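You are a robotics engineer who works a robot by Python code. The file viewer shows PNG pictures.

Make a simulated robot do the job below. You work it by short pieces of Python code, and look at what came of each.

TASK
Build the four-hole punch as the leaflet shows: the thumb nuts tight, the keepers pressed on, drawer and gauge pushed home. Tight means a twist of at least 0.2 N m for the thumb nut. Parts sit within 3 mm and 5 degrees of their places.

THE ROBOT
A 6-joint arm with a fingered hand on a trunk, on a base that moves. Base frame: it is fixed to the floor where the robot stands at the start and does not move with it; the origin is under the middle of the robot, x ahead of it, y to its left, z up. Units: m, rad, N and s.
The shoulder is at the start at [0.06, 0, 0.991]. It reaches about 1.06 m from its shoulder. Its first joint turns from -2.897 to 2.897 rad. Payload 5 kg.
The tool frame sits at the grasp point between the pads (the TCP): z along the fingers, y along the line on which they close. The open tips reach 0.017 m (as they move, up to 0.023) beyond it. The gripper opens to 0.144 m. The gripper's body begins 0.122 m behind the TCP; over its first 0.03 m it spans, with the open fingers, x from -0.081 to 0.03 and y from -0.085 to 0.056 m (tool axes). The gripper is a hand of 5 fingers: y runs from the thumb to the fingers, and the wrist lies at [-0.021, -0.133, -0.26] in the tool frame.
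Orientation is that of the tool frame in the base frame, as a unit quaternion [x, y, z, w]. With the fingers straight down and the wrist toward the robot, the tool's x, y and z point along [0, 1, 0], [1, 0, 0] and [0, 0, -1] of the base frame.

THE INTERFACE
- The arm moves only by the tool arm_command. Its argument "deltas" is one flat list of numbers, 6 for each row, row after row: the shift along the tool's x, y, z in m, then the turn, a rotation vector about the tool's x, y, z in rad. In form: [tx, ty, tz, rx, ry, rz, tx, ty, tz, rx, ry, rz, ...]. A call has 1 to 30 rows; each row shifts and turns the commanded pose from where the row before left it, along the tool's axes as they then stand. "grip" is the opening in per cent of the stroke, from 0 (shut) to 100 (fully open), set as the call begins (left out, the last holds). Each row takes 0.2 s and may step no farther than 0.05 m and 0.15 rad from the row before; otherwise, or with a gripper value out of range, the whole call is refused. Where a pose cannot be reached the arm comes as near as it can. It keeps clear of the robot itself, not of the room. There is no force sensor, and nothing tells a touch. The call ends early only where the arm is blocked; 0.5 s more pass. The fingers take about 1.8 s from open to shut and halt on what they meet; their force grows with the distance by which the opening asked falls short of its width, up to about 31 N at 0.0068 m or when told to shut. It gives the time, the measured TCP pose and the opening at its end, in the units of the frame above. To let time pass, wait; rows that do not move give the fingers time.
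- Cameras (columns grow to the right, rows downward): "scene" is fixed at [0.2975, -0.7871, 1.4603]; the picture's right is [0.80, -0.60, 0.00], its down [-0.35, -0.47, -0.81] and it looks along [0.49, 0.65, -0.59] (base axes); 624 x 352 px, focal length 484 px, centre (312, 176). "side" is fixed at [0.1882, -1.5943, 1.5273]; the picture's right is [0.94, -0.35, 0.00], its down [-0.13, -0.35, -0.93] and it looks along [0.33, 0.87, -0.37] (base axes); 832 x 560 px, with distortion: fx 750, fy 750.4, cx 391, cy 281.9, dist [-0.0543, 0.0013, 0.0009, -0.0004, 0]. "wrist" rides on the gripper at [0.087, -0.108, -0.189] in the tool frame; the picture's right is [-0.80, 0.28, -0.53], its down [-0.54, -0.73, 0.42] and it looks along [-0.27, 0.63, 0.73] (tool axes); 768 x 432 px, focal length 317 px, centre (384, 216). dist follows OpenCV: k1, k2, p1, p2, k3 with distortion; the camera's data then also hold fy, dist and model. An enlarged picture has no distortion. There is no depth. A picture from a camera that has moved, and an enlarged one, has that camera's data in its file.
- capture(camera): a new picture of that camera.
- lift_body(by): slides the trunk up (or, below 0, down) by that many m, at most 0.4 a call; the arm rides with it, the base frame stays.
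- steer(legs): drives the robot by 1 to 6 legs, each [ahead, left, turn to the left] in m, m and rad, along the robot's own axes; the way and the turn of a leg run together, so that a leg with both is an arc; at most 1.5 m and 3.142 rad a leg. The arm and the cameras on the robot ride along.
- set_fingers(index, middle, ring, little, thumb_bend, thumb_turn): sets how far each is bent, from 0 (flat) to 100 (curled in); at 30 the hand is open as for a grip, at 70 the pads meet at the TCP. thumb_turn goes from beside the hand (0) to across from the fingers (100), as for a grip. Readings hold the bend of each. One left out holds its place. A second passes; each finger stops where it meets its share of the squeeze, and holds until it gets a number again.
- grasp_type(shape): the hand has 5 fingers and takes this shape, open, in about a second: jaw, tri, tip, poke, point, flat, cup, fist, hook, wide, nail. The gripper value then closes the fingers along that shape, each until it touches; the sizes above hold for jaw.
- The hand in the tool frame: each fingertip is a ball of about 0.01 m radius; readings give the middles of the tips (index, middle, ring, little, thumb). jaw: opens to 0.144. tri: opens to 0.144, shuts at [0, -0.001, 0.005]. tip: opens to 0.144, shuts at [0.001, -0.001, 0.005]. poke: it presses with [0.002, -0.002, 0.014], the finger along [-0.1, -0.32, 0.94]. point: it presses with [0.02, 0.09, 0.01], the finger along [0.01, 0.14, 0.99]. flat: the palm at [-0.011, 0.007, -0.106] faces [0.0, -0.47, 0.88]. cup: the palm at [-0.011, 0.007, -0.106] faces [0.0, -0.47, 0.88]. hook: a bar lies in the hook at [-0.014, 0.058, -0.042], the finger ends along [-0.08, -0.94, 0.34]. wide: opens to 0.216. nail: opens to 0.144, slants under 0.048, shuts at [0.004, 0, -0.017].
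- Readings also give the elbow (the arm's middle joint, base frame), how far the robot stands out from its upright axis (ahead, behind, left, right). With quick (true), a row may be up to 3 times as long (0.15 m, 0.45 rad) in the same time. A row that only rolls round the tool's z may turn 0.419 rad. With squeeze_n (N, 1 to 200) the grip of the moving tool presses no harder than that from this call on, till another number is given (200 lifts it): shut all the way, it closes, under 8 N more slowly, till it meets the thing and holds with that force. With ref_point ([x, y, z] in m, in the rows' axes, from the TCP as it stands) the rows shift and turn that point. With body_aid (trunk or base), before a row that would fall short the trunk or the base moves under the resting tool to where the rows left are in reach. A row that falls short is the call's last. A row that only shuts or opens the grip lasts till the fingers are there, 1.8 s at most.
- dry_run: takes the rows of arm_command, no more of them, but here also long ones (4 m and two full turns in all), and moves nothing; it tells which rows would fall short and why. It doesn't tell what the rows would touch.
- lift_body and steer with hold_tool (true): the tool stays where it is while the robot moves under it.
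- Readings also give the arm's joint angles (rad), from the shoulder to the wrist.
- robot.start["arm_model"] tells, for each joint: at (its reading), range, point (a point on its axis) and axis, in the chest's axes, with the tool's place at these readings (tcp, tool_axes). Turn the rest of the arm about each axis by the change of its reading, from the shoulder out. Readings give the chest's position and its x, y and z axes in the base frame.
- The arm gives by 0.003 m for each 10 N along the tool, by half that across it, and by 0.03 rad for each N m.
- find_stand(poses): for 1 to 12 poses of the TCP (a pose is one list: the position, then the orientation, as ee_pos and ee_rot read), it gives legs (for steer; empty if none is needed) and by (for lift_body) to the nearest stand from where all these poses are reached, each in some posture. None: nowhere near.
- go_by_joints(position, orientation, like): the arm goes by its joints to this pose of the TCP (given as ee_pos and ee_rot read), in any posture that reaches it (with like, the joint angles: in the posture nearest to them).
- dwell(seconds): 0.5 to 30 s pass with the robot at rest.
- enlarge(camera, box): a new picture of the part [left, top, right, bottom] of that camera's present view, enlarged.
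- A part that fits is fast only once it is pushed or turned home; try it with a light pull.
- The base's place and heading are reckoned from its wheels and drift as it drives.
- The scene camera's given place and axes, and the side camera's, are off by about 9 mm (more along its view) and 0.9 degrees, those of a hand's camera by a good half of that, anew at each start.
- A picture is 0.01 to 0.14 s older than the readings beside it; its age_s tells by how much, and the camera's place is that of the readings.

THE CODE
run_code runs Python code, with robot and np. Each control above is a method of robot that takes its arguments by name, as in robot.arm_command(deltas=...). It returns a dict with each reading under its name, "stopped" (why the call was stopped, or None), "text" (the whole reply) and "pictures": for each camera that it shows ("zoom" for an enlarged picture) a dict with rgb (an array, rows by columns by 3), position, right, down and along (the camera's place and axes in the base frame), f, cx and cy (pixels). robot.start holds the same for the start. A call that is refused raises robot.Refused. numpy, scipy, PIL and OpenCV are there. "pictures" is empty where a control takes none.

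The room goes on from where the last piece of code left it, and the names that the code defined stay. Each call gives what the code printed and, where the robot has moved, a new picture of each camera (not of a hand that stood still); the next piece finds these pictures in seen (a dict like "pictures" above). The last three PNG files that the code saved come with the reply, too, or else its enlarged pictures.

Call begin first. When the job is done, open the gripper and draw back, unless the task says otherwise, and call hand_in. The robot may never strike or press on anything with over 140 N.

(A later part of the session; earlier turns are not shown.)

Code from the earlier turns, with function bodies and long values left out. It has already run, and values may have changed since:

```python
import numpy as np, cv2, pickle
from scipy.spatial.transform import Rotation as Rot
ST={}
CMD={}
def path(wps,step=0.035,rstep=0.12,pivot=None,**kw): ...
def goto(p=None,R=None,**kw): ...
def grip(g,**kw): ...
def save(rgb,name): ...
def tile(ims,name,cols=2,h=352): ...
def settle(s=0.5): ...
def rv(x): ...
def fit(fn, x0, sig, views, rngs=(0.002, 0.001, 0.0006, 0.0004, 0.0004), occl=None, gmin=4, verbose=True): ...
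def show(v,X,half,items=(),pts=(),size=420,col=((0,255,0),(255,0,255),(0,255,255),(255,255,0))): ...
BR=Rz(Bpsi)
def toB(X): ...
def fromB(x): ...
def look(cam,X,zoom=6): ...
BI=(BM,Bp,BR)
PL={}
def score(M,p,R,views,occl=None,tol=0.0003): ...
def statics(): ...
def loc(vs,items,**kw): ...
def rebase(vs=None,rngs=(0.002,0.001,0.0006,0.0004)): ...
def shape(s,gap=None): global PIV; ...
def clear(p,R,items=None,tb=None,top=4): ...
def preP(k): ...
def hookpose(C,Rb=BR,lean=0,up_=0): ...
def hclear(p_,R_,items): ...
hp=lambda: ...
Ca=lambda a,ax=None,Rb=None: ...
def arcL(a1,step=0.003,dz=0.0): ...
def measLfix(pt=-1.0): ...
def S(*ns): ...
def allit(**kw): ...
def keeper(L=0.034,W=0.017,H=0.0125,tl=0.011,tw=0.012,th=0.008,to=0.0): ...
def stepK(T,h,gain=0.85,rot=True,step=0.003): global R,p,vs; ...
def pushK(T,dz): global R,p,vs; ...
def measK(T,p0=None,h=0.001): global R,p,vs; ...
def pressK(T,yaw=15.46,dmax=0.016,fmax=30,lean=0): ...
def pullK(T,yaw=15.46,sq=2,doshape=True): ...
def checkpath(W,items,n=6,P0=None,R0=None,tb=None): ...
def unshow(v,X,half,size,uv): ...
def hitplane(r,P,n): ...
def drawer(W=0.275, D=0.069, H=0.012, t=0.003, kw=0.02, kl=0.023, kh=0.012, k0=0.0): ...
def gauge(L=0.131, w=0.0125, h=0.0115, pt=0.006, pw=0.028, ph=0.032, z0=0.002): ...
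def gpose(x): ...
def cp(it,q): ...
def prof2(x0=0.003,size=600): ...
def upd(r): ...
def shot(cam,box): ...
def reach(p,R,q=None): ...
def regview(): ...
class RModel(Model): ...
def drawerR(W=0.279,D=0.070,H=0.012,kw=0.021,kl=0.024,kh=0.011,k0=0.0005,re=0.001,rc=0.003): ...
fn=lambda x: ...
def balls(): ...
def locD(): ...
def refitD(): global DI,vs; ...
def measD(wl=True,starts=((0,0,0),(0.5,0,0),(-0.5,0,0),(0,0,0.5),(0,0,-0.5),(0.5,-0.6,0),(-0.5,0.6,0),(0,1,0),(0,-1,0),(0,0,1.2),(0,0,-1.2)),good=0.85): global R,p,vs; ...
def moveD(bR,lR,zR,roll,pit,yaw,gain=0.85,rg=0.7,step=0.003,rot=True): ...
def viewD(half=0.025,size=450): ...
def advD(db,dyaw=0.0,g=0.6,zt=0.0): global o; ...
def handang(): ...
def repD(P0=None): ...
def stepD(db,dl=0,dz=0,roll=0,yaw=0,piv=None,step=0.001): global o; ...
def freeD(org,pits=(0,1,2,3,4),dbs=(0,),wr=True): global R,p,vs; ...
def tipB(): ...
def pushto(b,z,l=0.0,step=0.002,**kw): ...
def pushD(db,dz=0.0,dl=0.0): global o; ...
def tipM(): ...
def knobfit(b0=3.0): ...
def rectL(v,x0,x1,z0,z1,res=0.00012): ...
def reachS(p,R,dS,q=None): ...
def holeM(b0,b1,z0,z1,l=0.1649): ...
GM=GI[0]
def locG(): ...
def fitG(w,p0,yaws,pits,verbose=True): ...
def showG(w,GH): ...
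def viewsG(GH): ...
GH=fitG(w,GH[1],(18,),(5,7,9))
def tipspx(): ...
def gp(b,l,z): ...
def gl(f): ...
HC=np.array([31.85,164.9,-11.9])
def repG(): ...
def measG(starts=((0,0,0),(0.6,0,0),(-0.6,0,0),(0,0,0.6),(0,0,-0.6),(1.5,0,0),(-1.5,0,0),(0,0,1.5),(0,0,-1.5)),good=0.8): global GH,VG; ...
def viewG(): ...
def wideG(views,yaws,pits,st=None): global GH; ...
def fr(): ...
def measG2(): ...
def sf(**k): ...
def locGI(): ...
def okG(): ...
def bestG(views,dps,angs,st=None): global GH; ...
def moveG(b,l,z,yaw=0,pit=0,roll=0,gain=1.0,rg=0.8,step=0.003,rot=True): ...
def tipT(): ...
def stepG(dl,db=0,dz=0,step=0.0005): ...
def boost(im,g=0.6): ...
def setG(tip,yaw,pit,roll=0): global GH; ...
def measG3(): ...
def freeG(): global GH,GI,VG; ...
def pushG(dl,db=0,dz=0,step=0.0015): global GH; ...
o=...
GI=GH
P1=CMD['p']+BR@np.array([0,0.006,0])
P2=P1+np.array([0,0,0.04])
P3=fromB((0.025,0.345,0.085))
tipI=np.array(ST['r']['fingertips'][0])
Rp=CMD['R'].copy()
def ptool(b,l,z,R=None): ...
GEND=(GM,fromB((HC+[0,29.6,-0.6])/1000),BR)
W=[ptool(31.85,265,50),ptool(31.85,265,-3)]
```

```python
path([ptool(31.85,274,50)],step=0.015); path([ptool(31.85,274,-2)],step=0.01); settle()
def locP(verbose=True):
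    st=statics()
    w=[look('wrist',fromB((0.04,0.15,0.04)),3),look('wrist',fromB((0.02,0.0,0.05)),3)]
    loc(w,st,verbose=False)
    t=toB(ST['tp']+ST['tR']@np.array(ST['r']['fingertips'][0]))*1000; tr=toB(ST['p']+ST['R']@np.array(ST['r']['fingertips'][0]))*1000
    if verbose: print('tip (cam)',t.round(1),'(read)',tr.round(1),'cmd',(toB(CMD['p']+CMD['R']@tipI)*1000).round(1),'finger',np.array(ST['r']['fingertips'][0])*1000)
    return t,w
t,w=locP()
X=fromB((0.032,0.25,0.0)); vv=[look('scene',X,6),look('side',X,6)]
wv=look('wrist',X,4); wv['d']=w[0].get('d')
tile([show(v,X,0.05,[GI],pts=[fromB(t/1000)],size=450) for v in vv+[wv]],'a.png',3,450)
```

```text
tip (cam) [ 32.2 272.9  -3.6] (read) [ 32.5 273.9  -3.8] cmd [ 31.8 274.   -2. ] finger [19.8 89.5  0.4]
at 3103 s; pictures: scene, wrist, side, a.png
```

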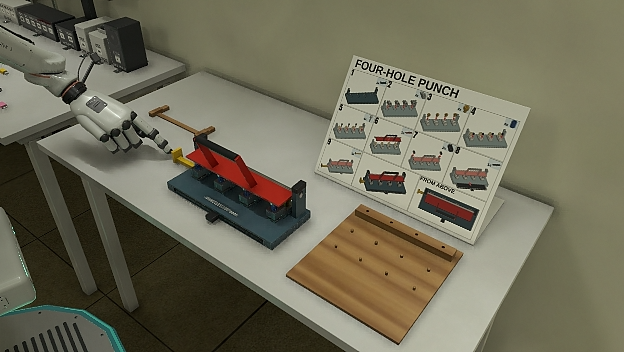

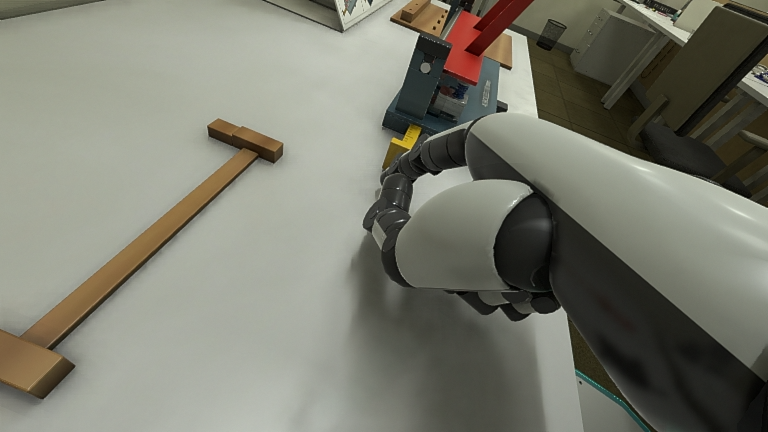

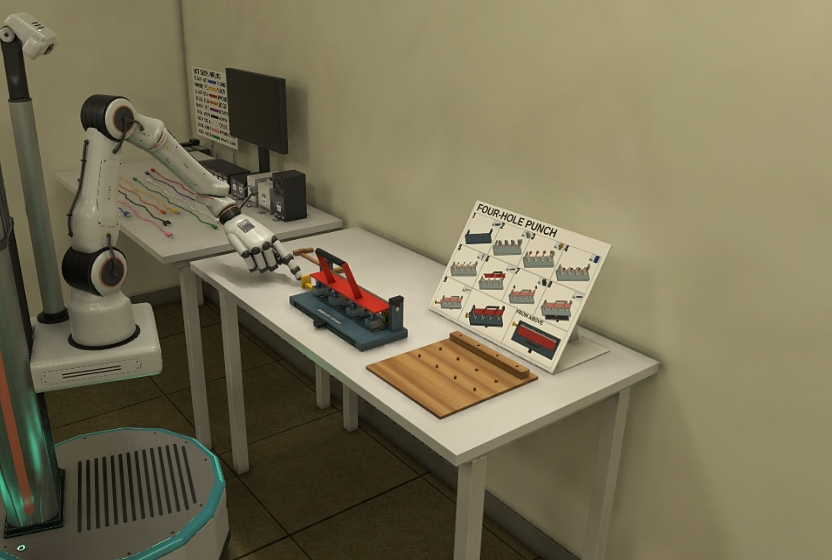

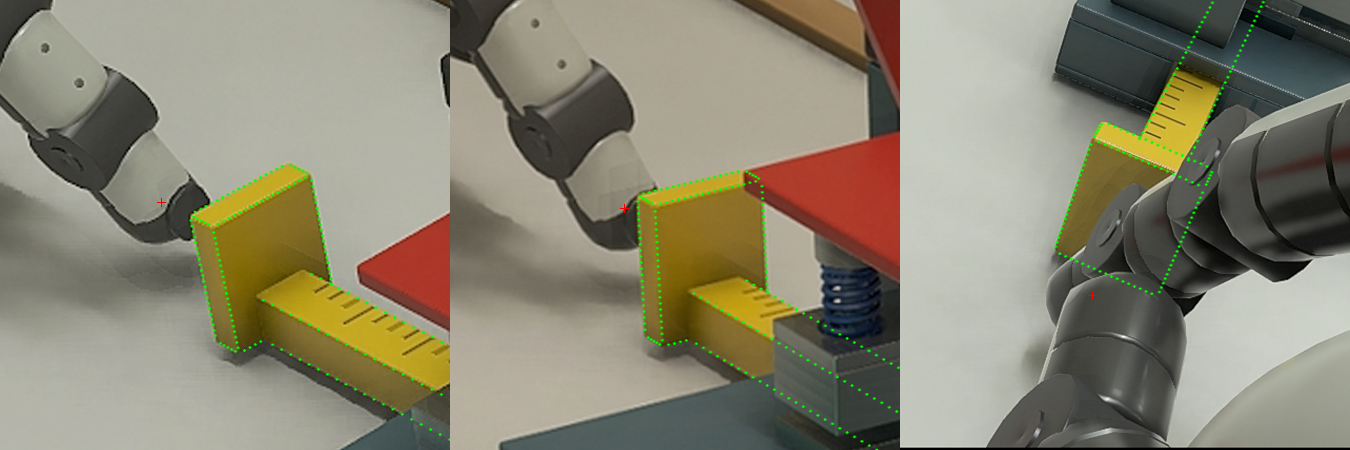

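```python
def fitL(guess):
    global GH,VG
    t,w=locP(False); st=statics()
    X=fromB((HC+[0,guess,8])/1000)
    wv=look('wrist',X,5); loc([wv]+w,st,occl=[(GM,fromB((HC+[0,guess,-1])/1000),BR)],verbose=False)
    fx=[look('scene',X,6),look('side',X,6)]
    VG=fx+[wv]; best=None
    for g in (0,1.5,-1.5,3,5,8):
        fn=lambda x:(GM,fromB((HC+[0,guess+g,-1.2])/1000+x[:3]),BR@rv(x[3:]))
        x=fit(fn,np.zeros(6),np.r_[0.0004,0.002,0.0008,0.01,0.01,0.005],VG,rngs=(0.0012,0.0008,0.0005),occl=st,verbose=False); s=score(*fn(x),VG,st)
        if best is None or s[0]/max(s[1],1)>best[0][0]/max(best[0][1],1): best=(s,fn(x))
        if s[0]>0.8*s[1]: break
    GH=best[1]; o=toB(GH[1])*1000-HC; a=Rot.from_matrix(BR.T@GH[2]).as_euler('ZXY',degrees=True)
    f=np.array(ST['r']['fingertips'][0]); tc=toB(ST['tp']+ST['tR']@f)*1000; tr=toB(ST['p']+ST['R']@f)*1000
    print('plate',o.round(2),a.round(1),'%d/%d'%best[0],'tip cam',tc.round(1),'read l %.1f'%tr[1],'cmd l %.1f'%(toB(CMD['p']+CMD['R']@tipI)[1]*1000),'finger',(f*1000).round(1))
    return o
def viewL3():
    X=cp(GH,(0,0,0.008)); tile([show(v,X,0.04,[GH],size=450) for v in VG],'a.png',3,450)
def pushP(dl,dz=0,step=0.002): goto(CMD['p']+BR@np.array([0,dl,dz])/1000,CMD['R'],step=step); settle()
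pushP(-18,0,0.004); o=fitL(69)
for dl,dz in ((-11,0.4),(-10,0.4),(-10,0.4)):
    l0=o[1]; pushP(dl,dz); o=fitL(l0+dl+(1.5 if l0>68 else 0))
    if l0-o[1]<-dl-3.5: print('resists'); break
viewL3()
```

```text
plate [ 0.54 69.46 -3.  ] [-0.5 -1.2 -0.2] 290/304 tip cam [ 32.3 255.7  -2.4] read l 254.4 cmd l 256.0 finger [19.8 89.5  0.4]
plate [ 0.23 63.18 -2.58] [-0.3 -1.  -0.2] 249/264 tip cam [ 32.3 244.9  -2.1] read l 245.1 cmd l 245.0 finger [19.8 89.5  0.4]
resists
at 3107 s; pictures: scene, wrist, side, a.png
```

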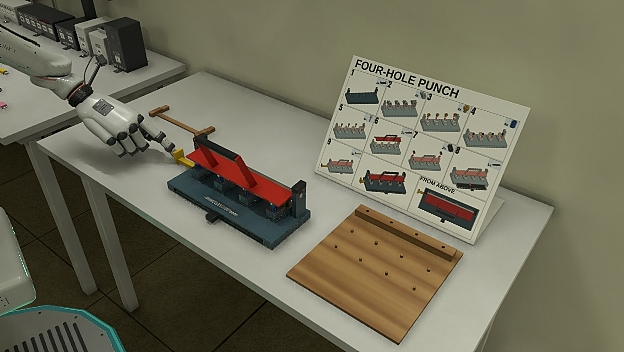

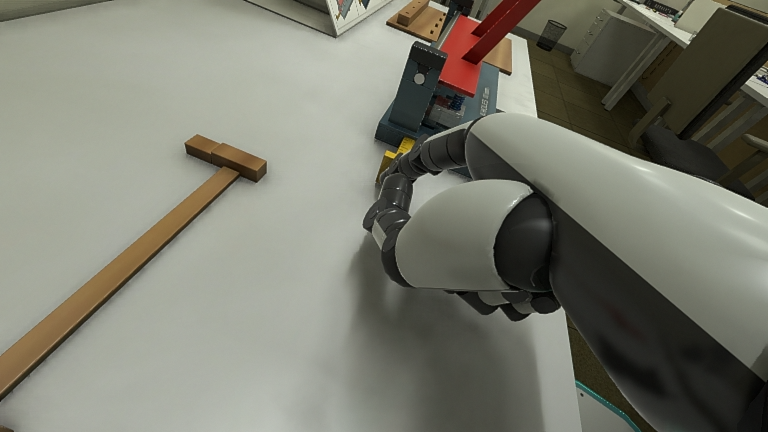

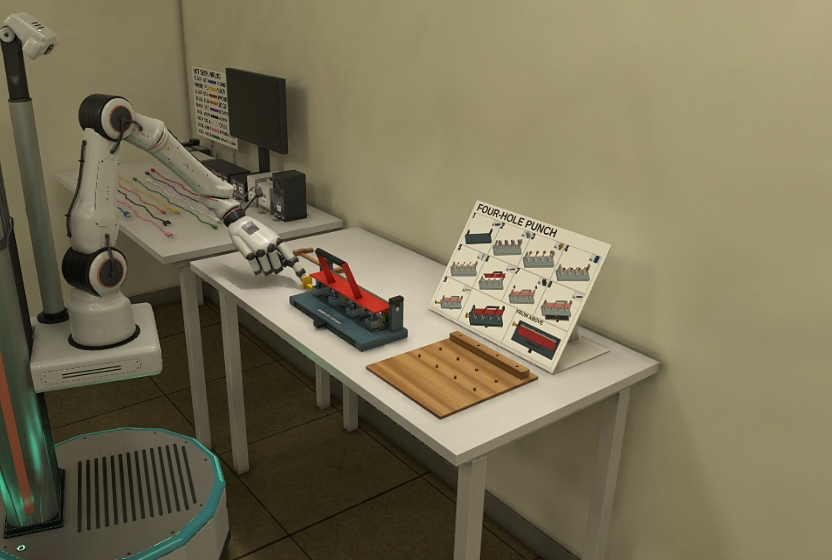

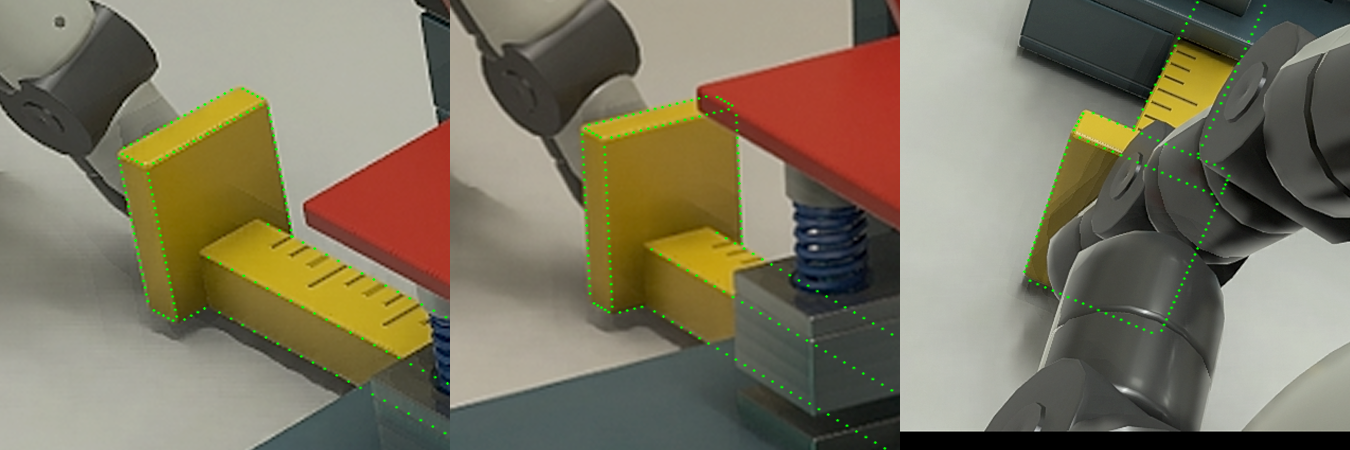

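```python
for dl,dz in ((-10,0.4),(-10,0.4),(-8,0.3)):
    l0=o[1]; pushP(dl,dz); o=fitL(l0+dl)
    if l0-o[1]<-dl-2.5: print('resists'); break
viewL3()
```

```text
plate [-0.   52.98 -1.88] [-0.  -0.2 -0.5] 221/242 tip cam [ 32.1 234.7  -2.2] read l 234.4 cmd l 235.0 finger [19.8 89.5  0.4]
plate [-0.11 42.82 -1.16] [-0.2  0.4 -0.4] 180/204 tip cam [ 31.8 224.5  -1.3] read l 225.1 cmd l 225.0 finger [19.8 89.5  0.4]
plate [-0.15 34.47 -1.13] [-0.3  0.4 -0.7] 154/178 tip cam [ 31.9 216.1  -1.3] read l 216.6 cmd l 217.0 finger [19.8 89.5  0.4]
at 3113 s; pictures: scene, wrist, side, a.png
```

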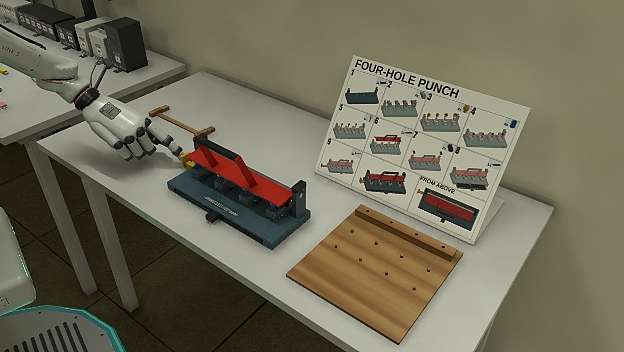

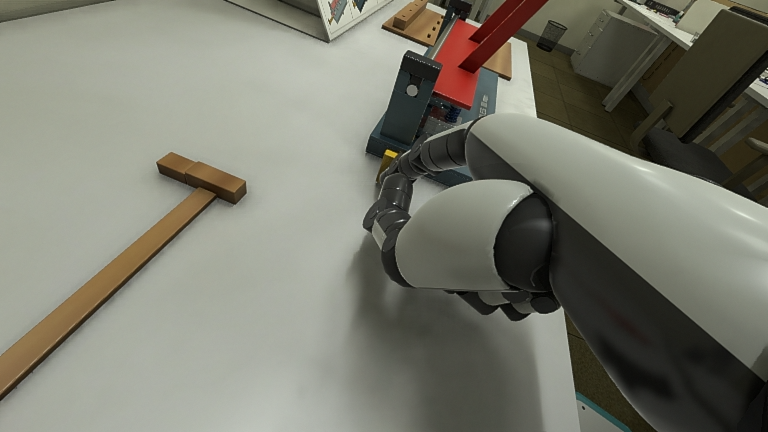

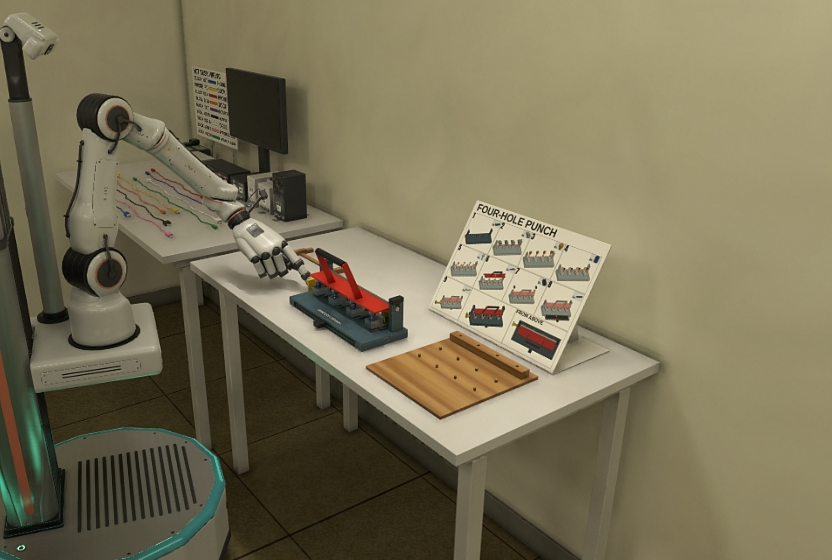

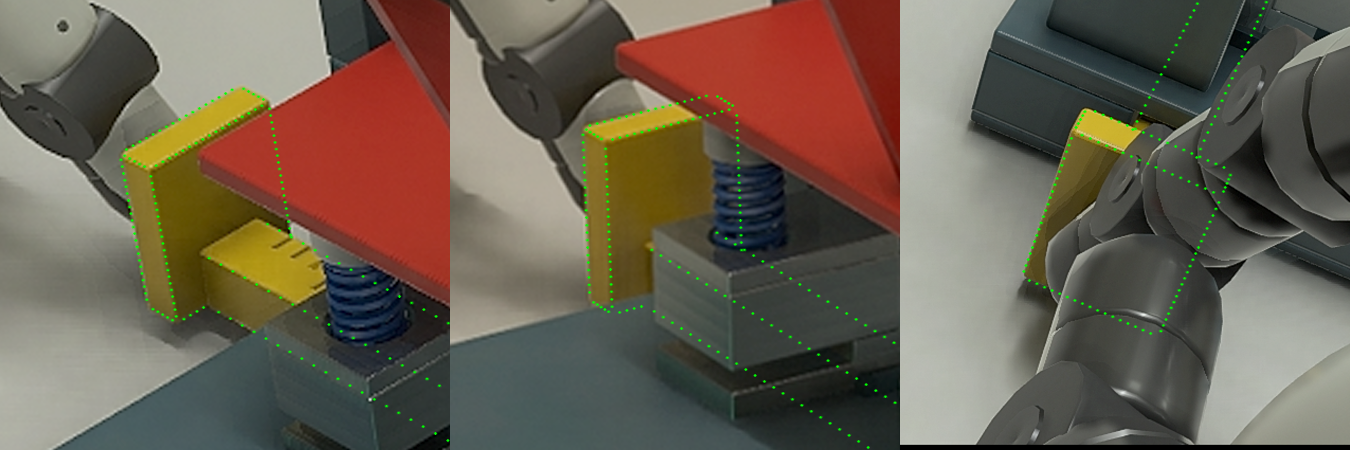

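```python
for i in range(6):
    l0=o[1]; pushP(-1.5,0,0.0008); o=fitL(l0-1.0)
    lagc=(164.9+o[1]+16.9)-toB(CMD['p']+CMD['R']@tipI)[1]*1000; print('   cmd beyond plate %.1f'%lagc)
    if lagc>2.0 or o[1]<28.5: break
viewL3()
```

```text
plate [ 0.06 32.82 -1.16] [-0.4  0.4 -0.4] 135/166 tip cam [ 32.4 214.4  -1.5] read l 214.3 cmd l 215.5 finger [19.8 89.5  0.4]
   cmd beyond plate -0.9
plate [-0.24 31.17 -1.28] [-0.2 -0.1 -0.2] 133/166 tip cam [ 31.9 212.7  -1.8] read l 212.8 cmd l 214.0 finger [19.8 89.5  0.4]
   cmd beyond plate -1.0
plate [-0.5  30.6  -1.15] [-0.3  0.2 -0.6] 137/167 tip cam [ 31.2 212.8  -1.4] read l 212.1 cmd l 212.5 finger [19.5 88.1  0.1]
   cmd beyond plate -0.1
plate [-0.27 30.55 -0.93] [-0.3  0.4 -0.7] 139/160 tip cam [ 31.7 212.6  -1.8] read l 211.9 cmd l 211.0 finger [19.5 88.1  0.1]
   cmd beyond plate 1.3
plate [ 0.33 30.56 -1.15] [-0.4  0.2 -0.7] 141/160 tip cam [ 31.1 212.7  -1. ] read l 213.1 cmd l 209.5 finger [18.6 87.6 -0.7]
   cmd beyond plate 2.9
at 3120 s; pictures: scene, wrist, side, a.png
```

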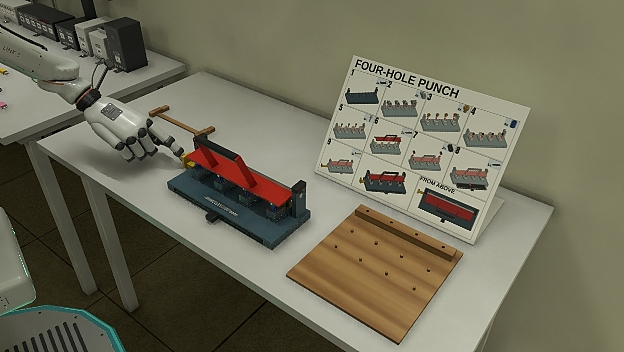

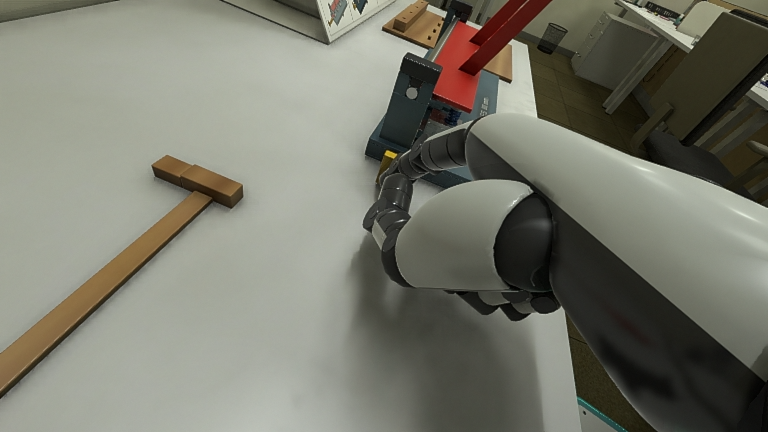

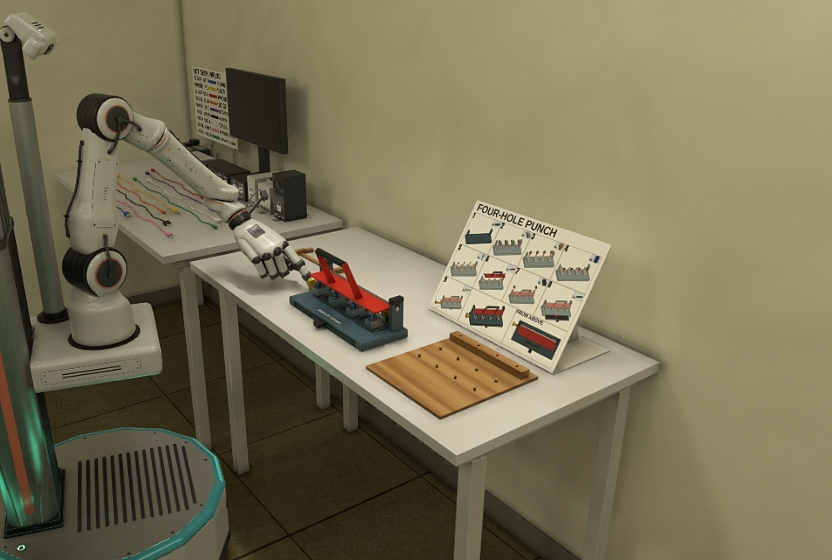

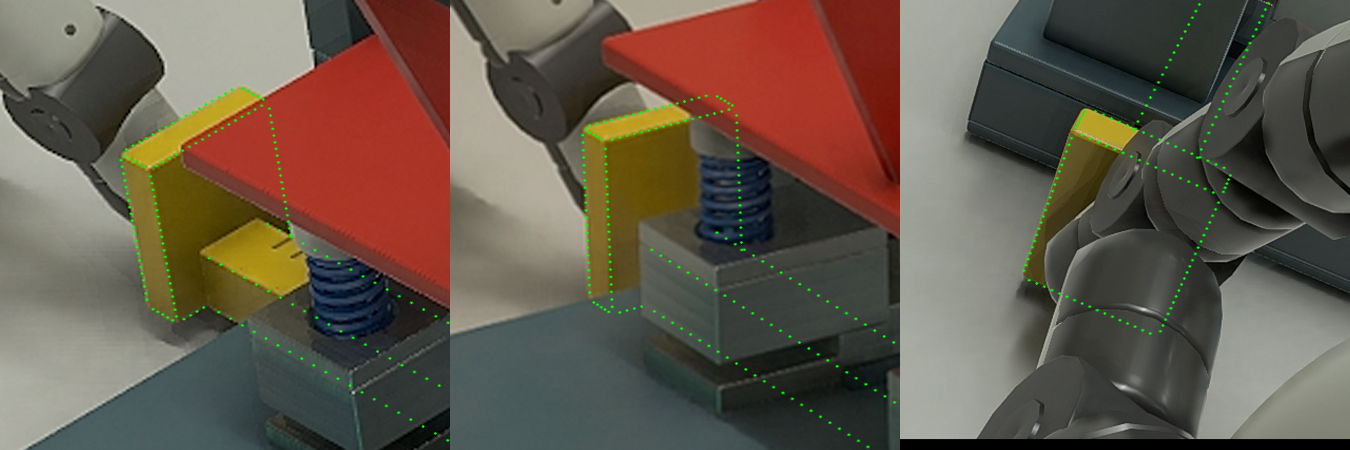

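```python
for i in range(2):
    l0=o[1]; pushP(-1.3,0,0.0007); o=fitL(l0)
    lagc=(164.9+o[1]+16.9)-toB(CMD['p']+CMD['R']@tipI)[1]*1000; print('   cmd beyond plate %.1f'%lagc, 'arm lag',(np.array(ST['p']-CMD['p'])@BR*1000).round(1))
pushP(8,0,0.002); pushP(15,0,0.005); o=fitL(o[1]); viewL3()
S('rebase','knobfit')
```

```text
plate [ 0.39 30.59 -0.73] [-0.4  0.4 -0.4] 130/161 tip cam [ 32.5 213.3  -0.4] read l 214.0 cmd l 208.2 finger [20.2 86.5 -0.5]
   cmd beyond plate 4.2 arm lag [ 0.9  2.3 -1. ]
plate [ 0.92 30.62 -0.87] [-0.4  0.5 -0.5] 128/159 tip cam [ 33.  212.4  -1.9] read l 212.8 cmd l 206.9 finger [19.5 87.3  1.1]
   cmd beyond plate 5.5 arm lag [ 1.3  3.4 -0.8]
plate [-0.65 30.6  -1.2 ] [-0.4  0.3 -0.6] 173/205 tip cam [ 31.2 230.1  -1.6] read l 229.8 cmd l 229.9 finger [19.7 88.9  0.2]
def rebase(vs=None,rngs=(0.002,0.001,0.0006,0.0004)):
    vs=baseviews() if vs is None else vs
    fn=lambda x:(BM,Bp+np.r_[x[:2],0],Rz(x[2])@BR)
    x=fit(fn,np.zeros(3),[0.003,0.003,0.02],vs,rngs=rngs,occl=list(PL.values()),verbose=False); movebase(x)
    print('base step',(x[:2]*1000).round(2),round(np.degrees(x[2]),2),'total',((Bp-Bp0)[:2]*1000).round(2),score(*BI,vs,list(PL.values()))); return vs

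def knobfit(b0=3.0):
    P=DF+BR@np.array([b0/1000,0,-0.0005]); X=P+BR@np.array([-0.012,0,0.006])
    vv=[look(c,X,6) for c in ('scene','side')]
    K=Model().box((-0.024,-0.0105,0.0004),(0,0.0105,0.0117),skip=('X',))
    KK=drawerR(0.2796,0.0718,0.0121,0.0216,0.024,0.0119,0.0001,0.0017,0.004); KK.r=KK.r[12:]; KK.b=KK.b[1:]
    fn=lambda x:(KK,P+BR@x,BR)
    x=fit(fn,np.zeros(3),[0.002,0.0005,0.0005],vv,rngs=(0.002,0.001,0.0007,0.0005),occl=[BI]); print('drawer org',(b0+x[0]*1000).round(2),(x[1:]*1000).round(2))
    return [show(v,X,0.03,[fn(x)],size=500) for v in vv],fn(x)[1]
at 3126 s; pictures: scene, wrist, side, a.png
```

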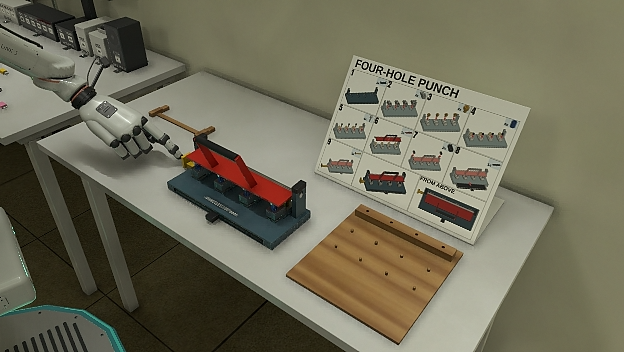

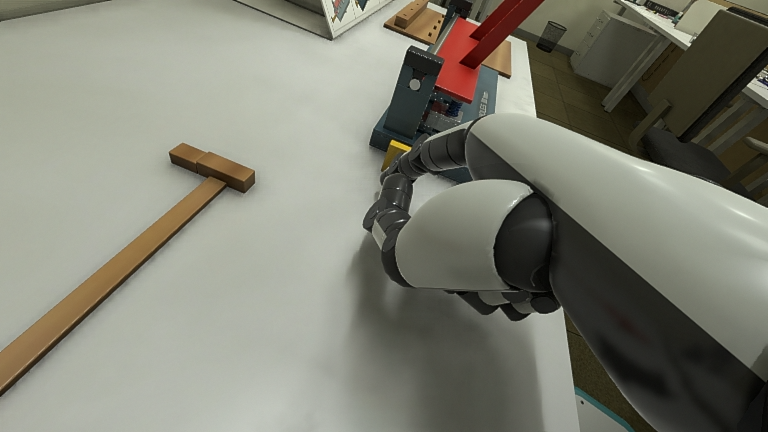

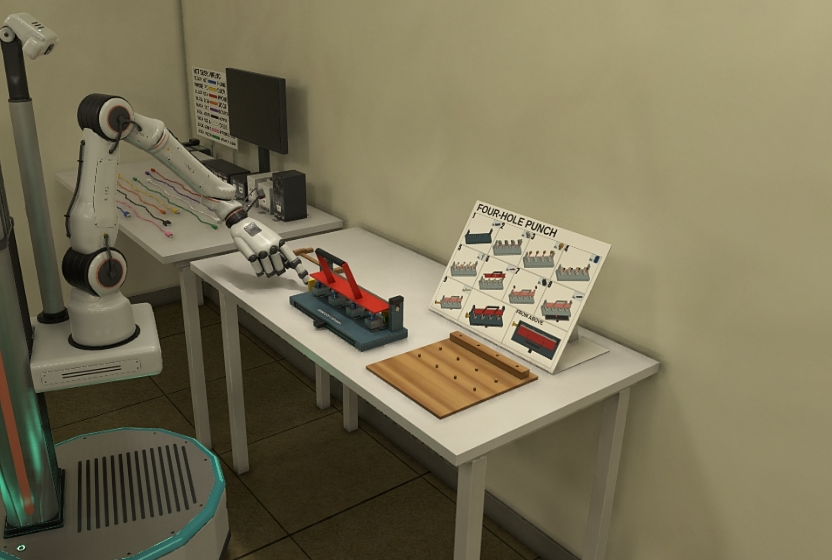

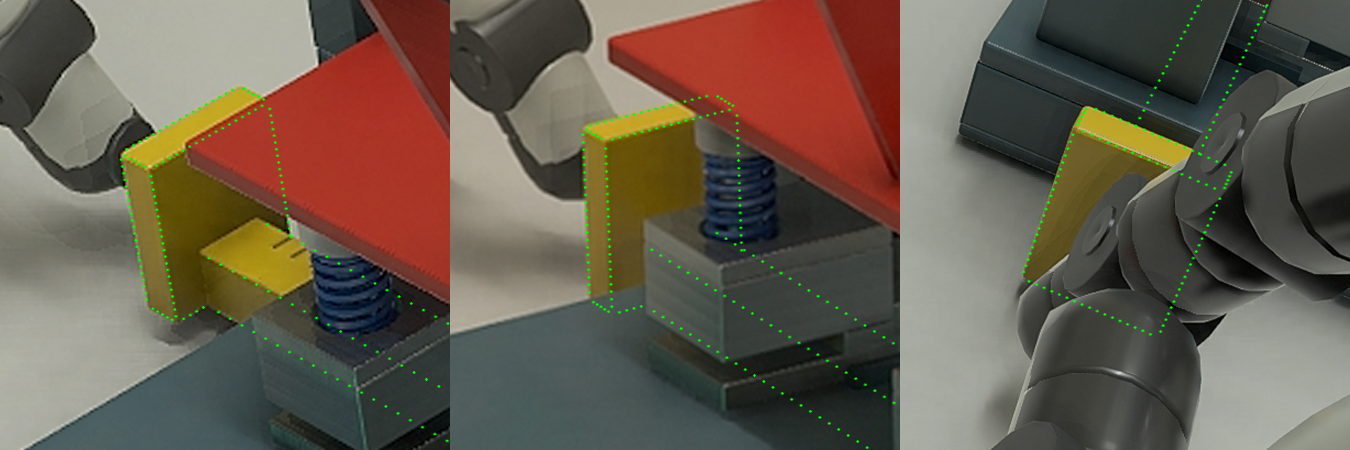

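```python
GI=GH; PL['gauge']=GI
P1=CMD['p']+BR@np.array([0,0.03,0.05]); P2=fromB((0.0,0.36,0.16))
W=[(P1,CMD['R']),(P2,CMD['R'])]; checkpath(W,allit())
path(W,step=0.02); shape('jaw'); grip(100); settle()
vs_=rebase()
ims_,pk=knobfit()
print(list(PL.keys()))
for n_,it in PL.items():
    print(n_,(toB(it[1])*1000).round(1),Rot.from_matrix(BR.T@it[2]).as_euler('ZXY',degrees=True).round(1))
X=fromB((0,0,0.03)); a=look('scene',X,3); b=look('side',X,5)
save(a['rgb'],'a.png'); save(b['rgb'],'b.png')
c=shot('scene',[320,150,520,240]); save(c['rgb'],'c.png')
```

```text
(9.8, 'gauge', (20, 103, -15)) err 0.0000 [-0.67  0.06  0.    2.14 -1.31  1.36  2.15]
(70.4, 'gauge', (20, 89, 0)) err 0.0000 [-0.71 -0.09  0.    1.97 -1.34  1.65  1.8 ]
base step [-0.   -0.02] 0.0 total [-1.87  0.52] (np.int64(1571), np.int64(2302))
 fit [('scene', '39/43', 0.04), ('side', '35/43', 0.09)]
drawer org 2.92 [ 0.38 -0.17]
['head2', 'head3', 'head0', 'head1', 'nut2', 'nut0', 'nut3', 'nut1', 'spring0', 'spring1', 'spring3', 'spring2', 'punch0', 'punch1', 'punch2', 'punch3', 'lever', 'kR', 'kL', 'drawer', 'gauge']
head2 [ 41.3 -40.2  -0.4] [-1.3  0.3  0. ]
head3 [  41.6 -120.2   -0.4] [-1.3  0.3  0.2]
head0 [ 41.7 120.5  -0.4] [0.  0.2 0.1]
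head1 [41.7 40.2 -0.5] [-0.5  0.5  0.2]
nut2 [ 41.  -40.   11.8] [11.1 -0.  -0.2]
nut0 [ 41.  120.   11.7] [-7.5  0.5  0.2]
nut3 [  41.  -120.    11.8] [ 1.7  0.1 -0.1]
nut1 [41.  40.  11.8] [-1.9  0.1 -0.2]
spring0 [  1.  121.   21.4] [-15.4  -0.5   0.6]
spring1 [ 0.7 40.7 23.1] [-15.4  -1.8   0.3]
spring3 [   0.2 -117.8   22.3] [-15.4   2.1  -0.9]
spring2 [  0.2 -39.3  22.7] [-15.4  -1.   -0.3]
punch0 [  0.7 120.4  10.3] [-15.4   0.3  -0. ]
punch1 [ 1.2 39.9 10.4] [-15.4   0.3   0.2]
punch2 [  0.3 -39.5  10.5] [-15.4  -0.   -0.6]
punch3 [   0.2 -119.4   10.5] [-15.4   0.7  -0.3]
lever [44.4 -0.2 54.9] [-0.   0.  -0.9]
kR [  44.7 -152.2   68.8] [-0.  0.  0.]
kL [ 45.  152.   68.6] [-0.  0.  0.]
drawer [-57.    0.4 -18.7] [-0.  0.  0.]
gauge [ 31.2 195.5 -13.1] [-0.4  0.3 -0.6]
at 3134 s; pictures: scene, wrist, side, a.png, b.png, c.png
```

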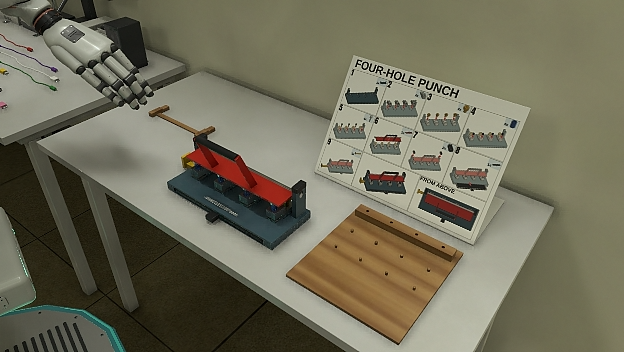

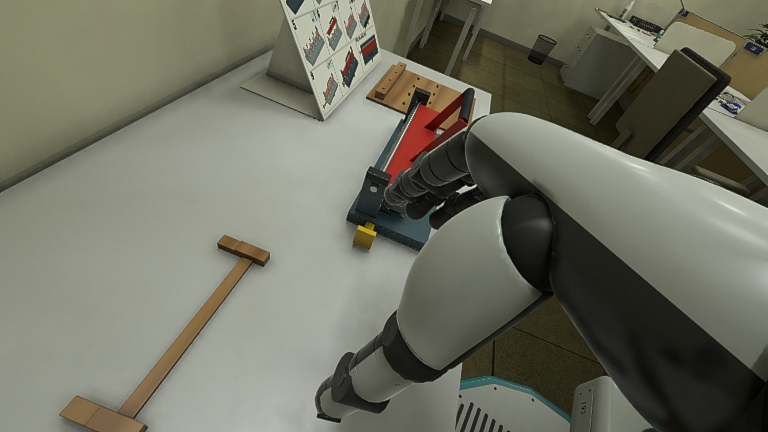

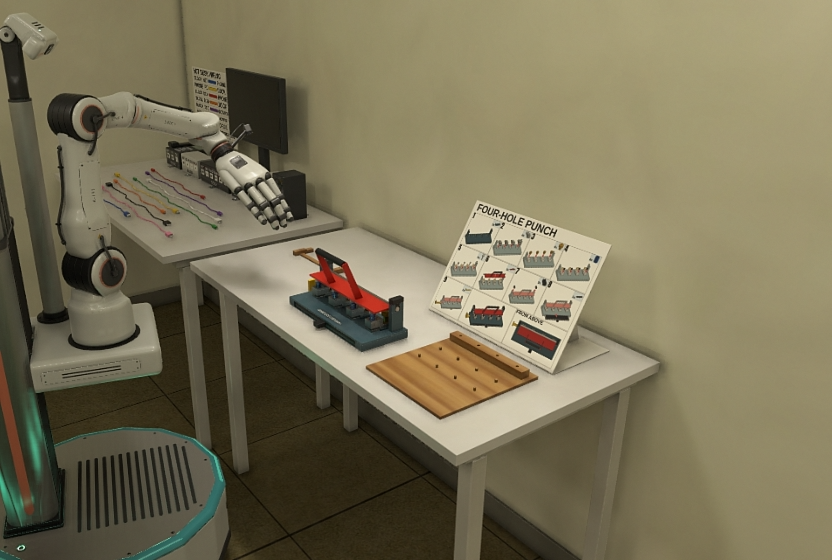

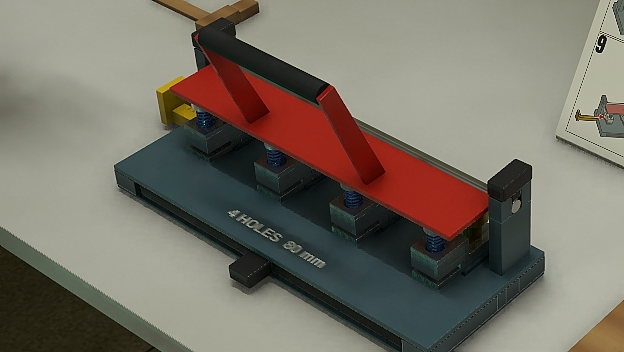

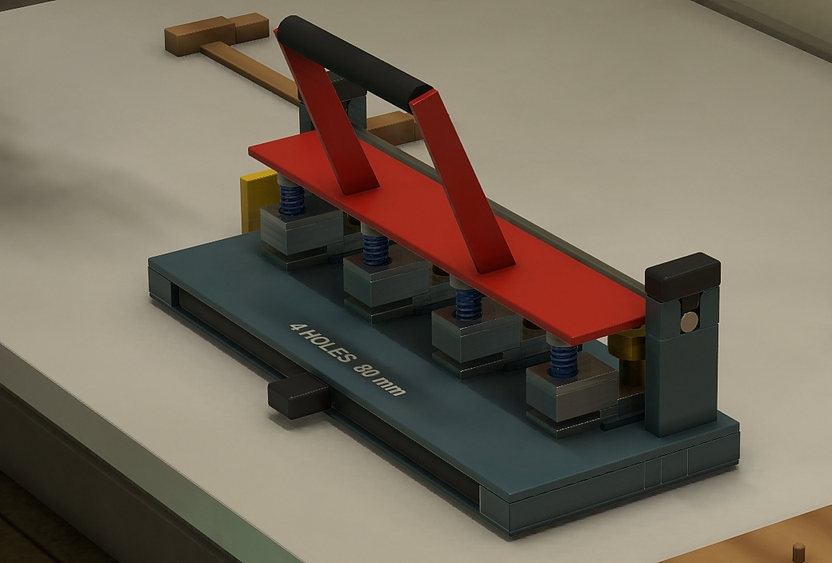

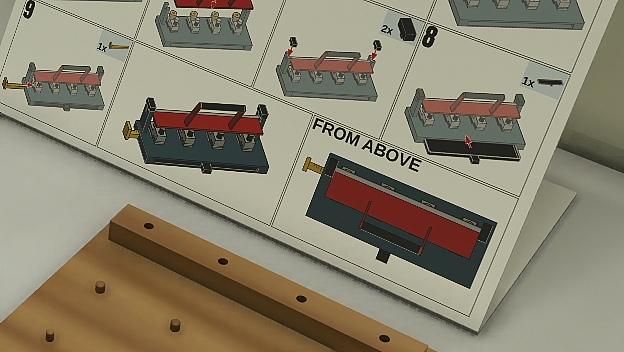

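```python
vv=[look('scene',fromB((0,l,0.03)),6) for l in (-0.11,0.0,0.12)]+[look('side',fromB((0.0,0,0.035)),5)]
for n_ in ('head0','head1','head2','head3','punch0','punch1','punch2','punch3','lever','kL','kR','nut3'):
    M_,p_,R_=PL[n_]; oc=[BI]+[it for k_,it in PL.items() if k_!=n_]
    fn=lambda x:(M_,p_+BR@x[:3],rv(BR@x[3:])@R_)
    x=fit(fn,np.zeros(6),np.r_[[0.001]*3,[0.01]*3],vv,rngs=(0.0012,0.0008,0.0005),occl=oc,verbose=False)
    print(n_,(x[:3]*1000).round(1),np.degrees(x[3:]).round(1),'%d/%d'%score(*fn(x),vv,oc))
a=shot('scene',[350,160,414,196]); b=shot('scene',[312,150,376,186])
tile([a['rgb'],b['rgb']],'a.png',2,400)
s0=robot.start['pictures']['scene']['rgb']; s1=robot.capture(camera='scene')['pictures']['scene']['rgb']
t0=robot.start['pictures']['side']['rgb']; t1=robot.capture(camera='side')['pictures']['side']['rgb']
tile([s0,s1],'b.png',2,420); tile([t0[120:480,40:700],t1[120:480,40:700]],'c.png',2,400)
```

```text
head0 [0.1 0.4 0. ] [-0.3  0.1  0.3] 342/443
head1 [0.2 0.5 0.2] [-1.1  0.1  0.8] 419/529
head2 [0.5 0.3 0.3] [-0.9  0.2  0.9] 389/460
head3 [ 0.3 -0.1 -0.4] [-0.9  0.6  0.1] 346/437
punch0 [ 0.3 -0.2  0.2] [-0.   0.1  0. ] 38/39
punch1 [-0.3  0.5  0.1] [-0.1 -0.1 -0. ] 43/43
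punch2 [0.7 0.1 0.1] [0.1 0.1 0. ] 48/48
punch3 [ 0.6 -0.3  0.4] [0.2 0.2 0. ] 36/38
lever [ 0.4  0.3 -0. ] [-0.1 -0.  -0.2] 1000/1411
kL [ 0.4  0.4 -0. ] [ 0.2 -0.2  0.4] 47/100
kR [ 0.3  0.4 -0.2] [-0.5 -1.3  0.7] 188/268
nut3 [ 0.4  0.3 -0.1] [-0.  -0.3 -0. ] 95/112
at 3140 s; pictures: a.png, b.png, c.png
```

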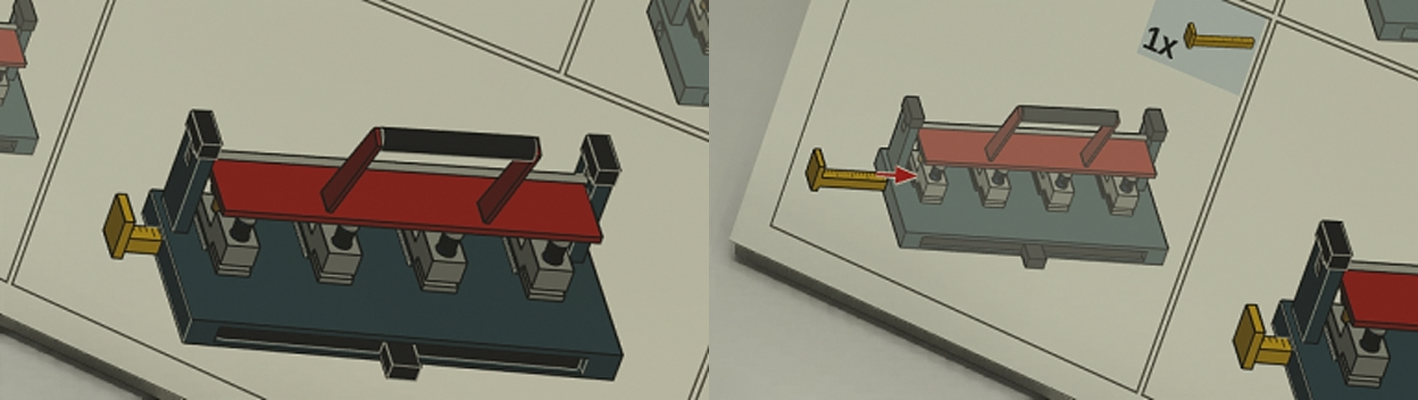

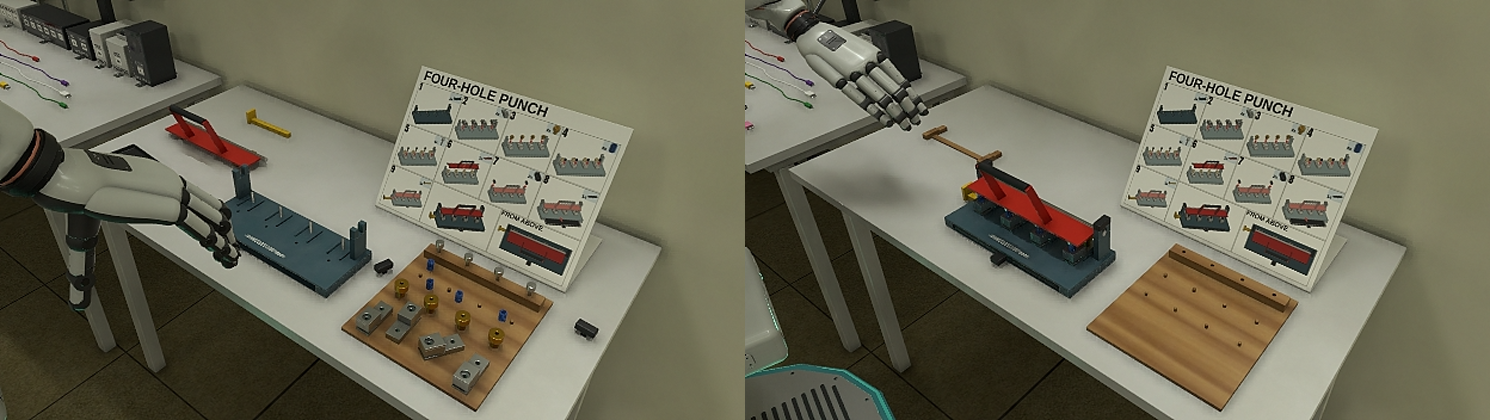

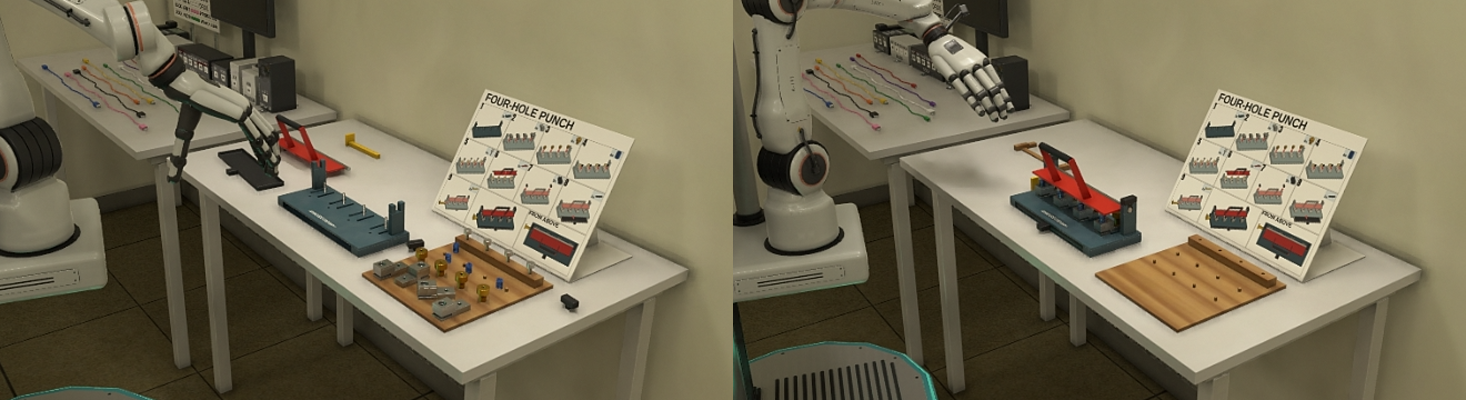

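```python
W=[(CMD['p']+BR@np.array([0.0,0.03,0.10]),CMD['R'])]; checkpath(W,allit()); path(W,step=0.02); settle(1.0)
print(ST['r']['gripper_width'],clear(ST['p'],ST['R'],allit(),top=2))
```

```text
(147.9, 'kL', (-15, 81, 6)) err 0.0000 [-0.77 -0.07  0.    1.71 -1.45  1.94  1.53]
0.1355 [(220.0, 'kL', (-15, 81, 6)), (230.7, 'base', (-15, 81, 6))]
at 3144 s; pictures: scene, wrist, side
```

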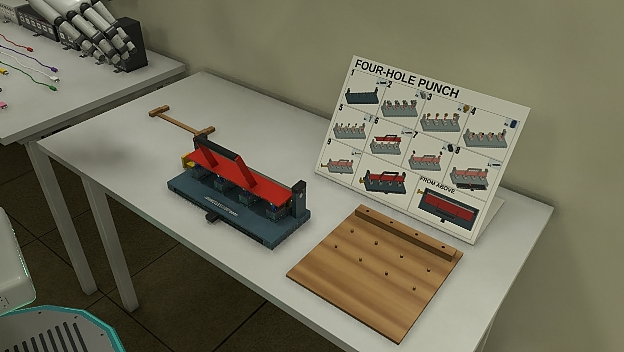

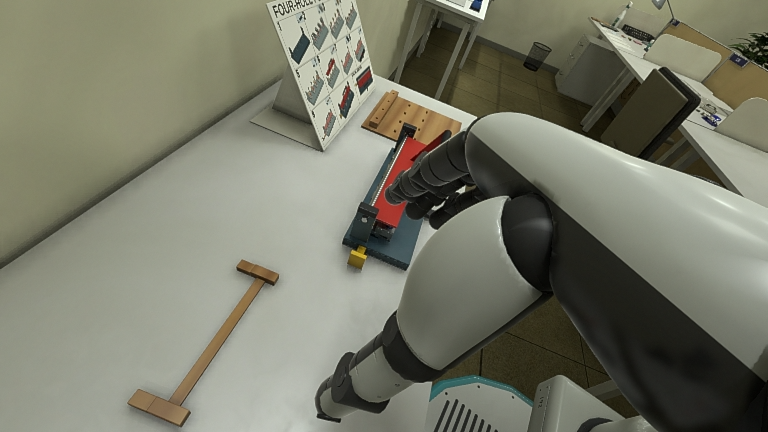

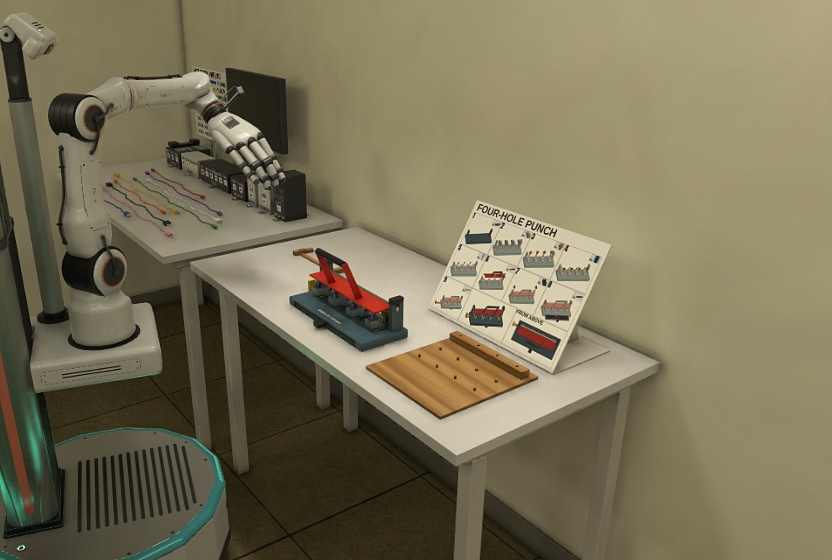

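Request:
hand_in()

```text
Handed in.
```

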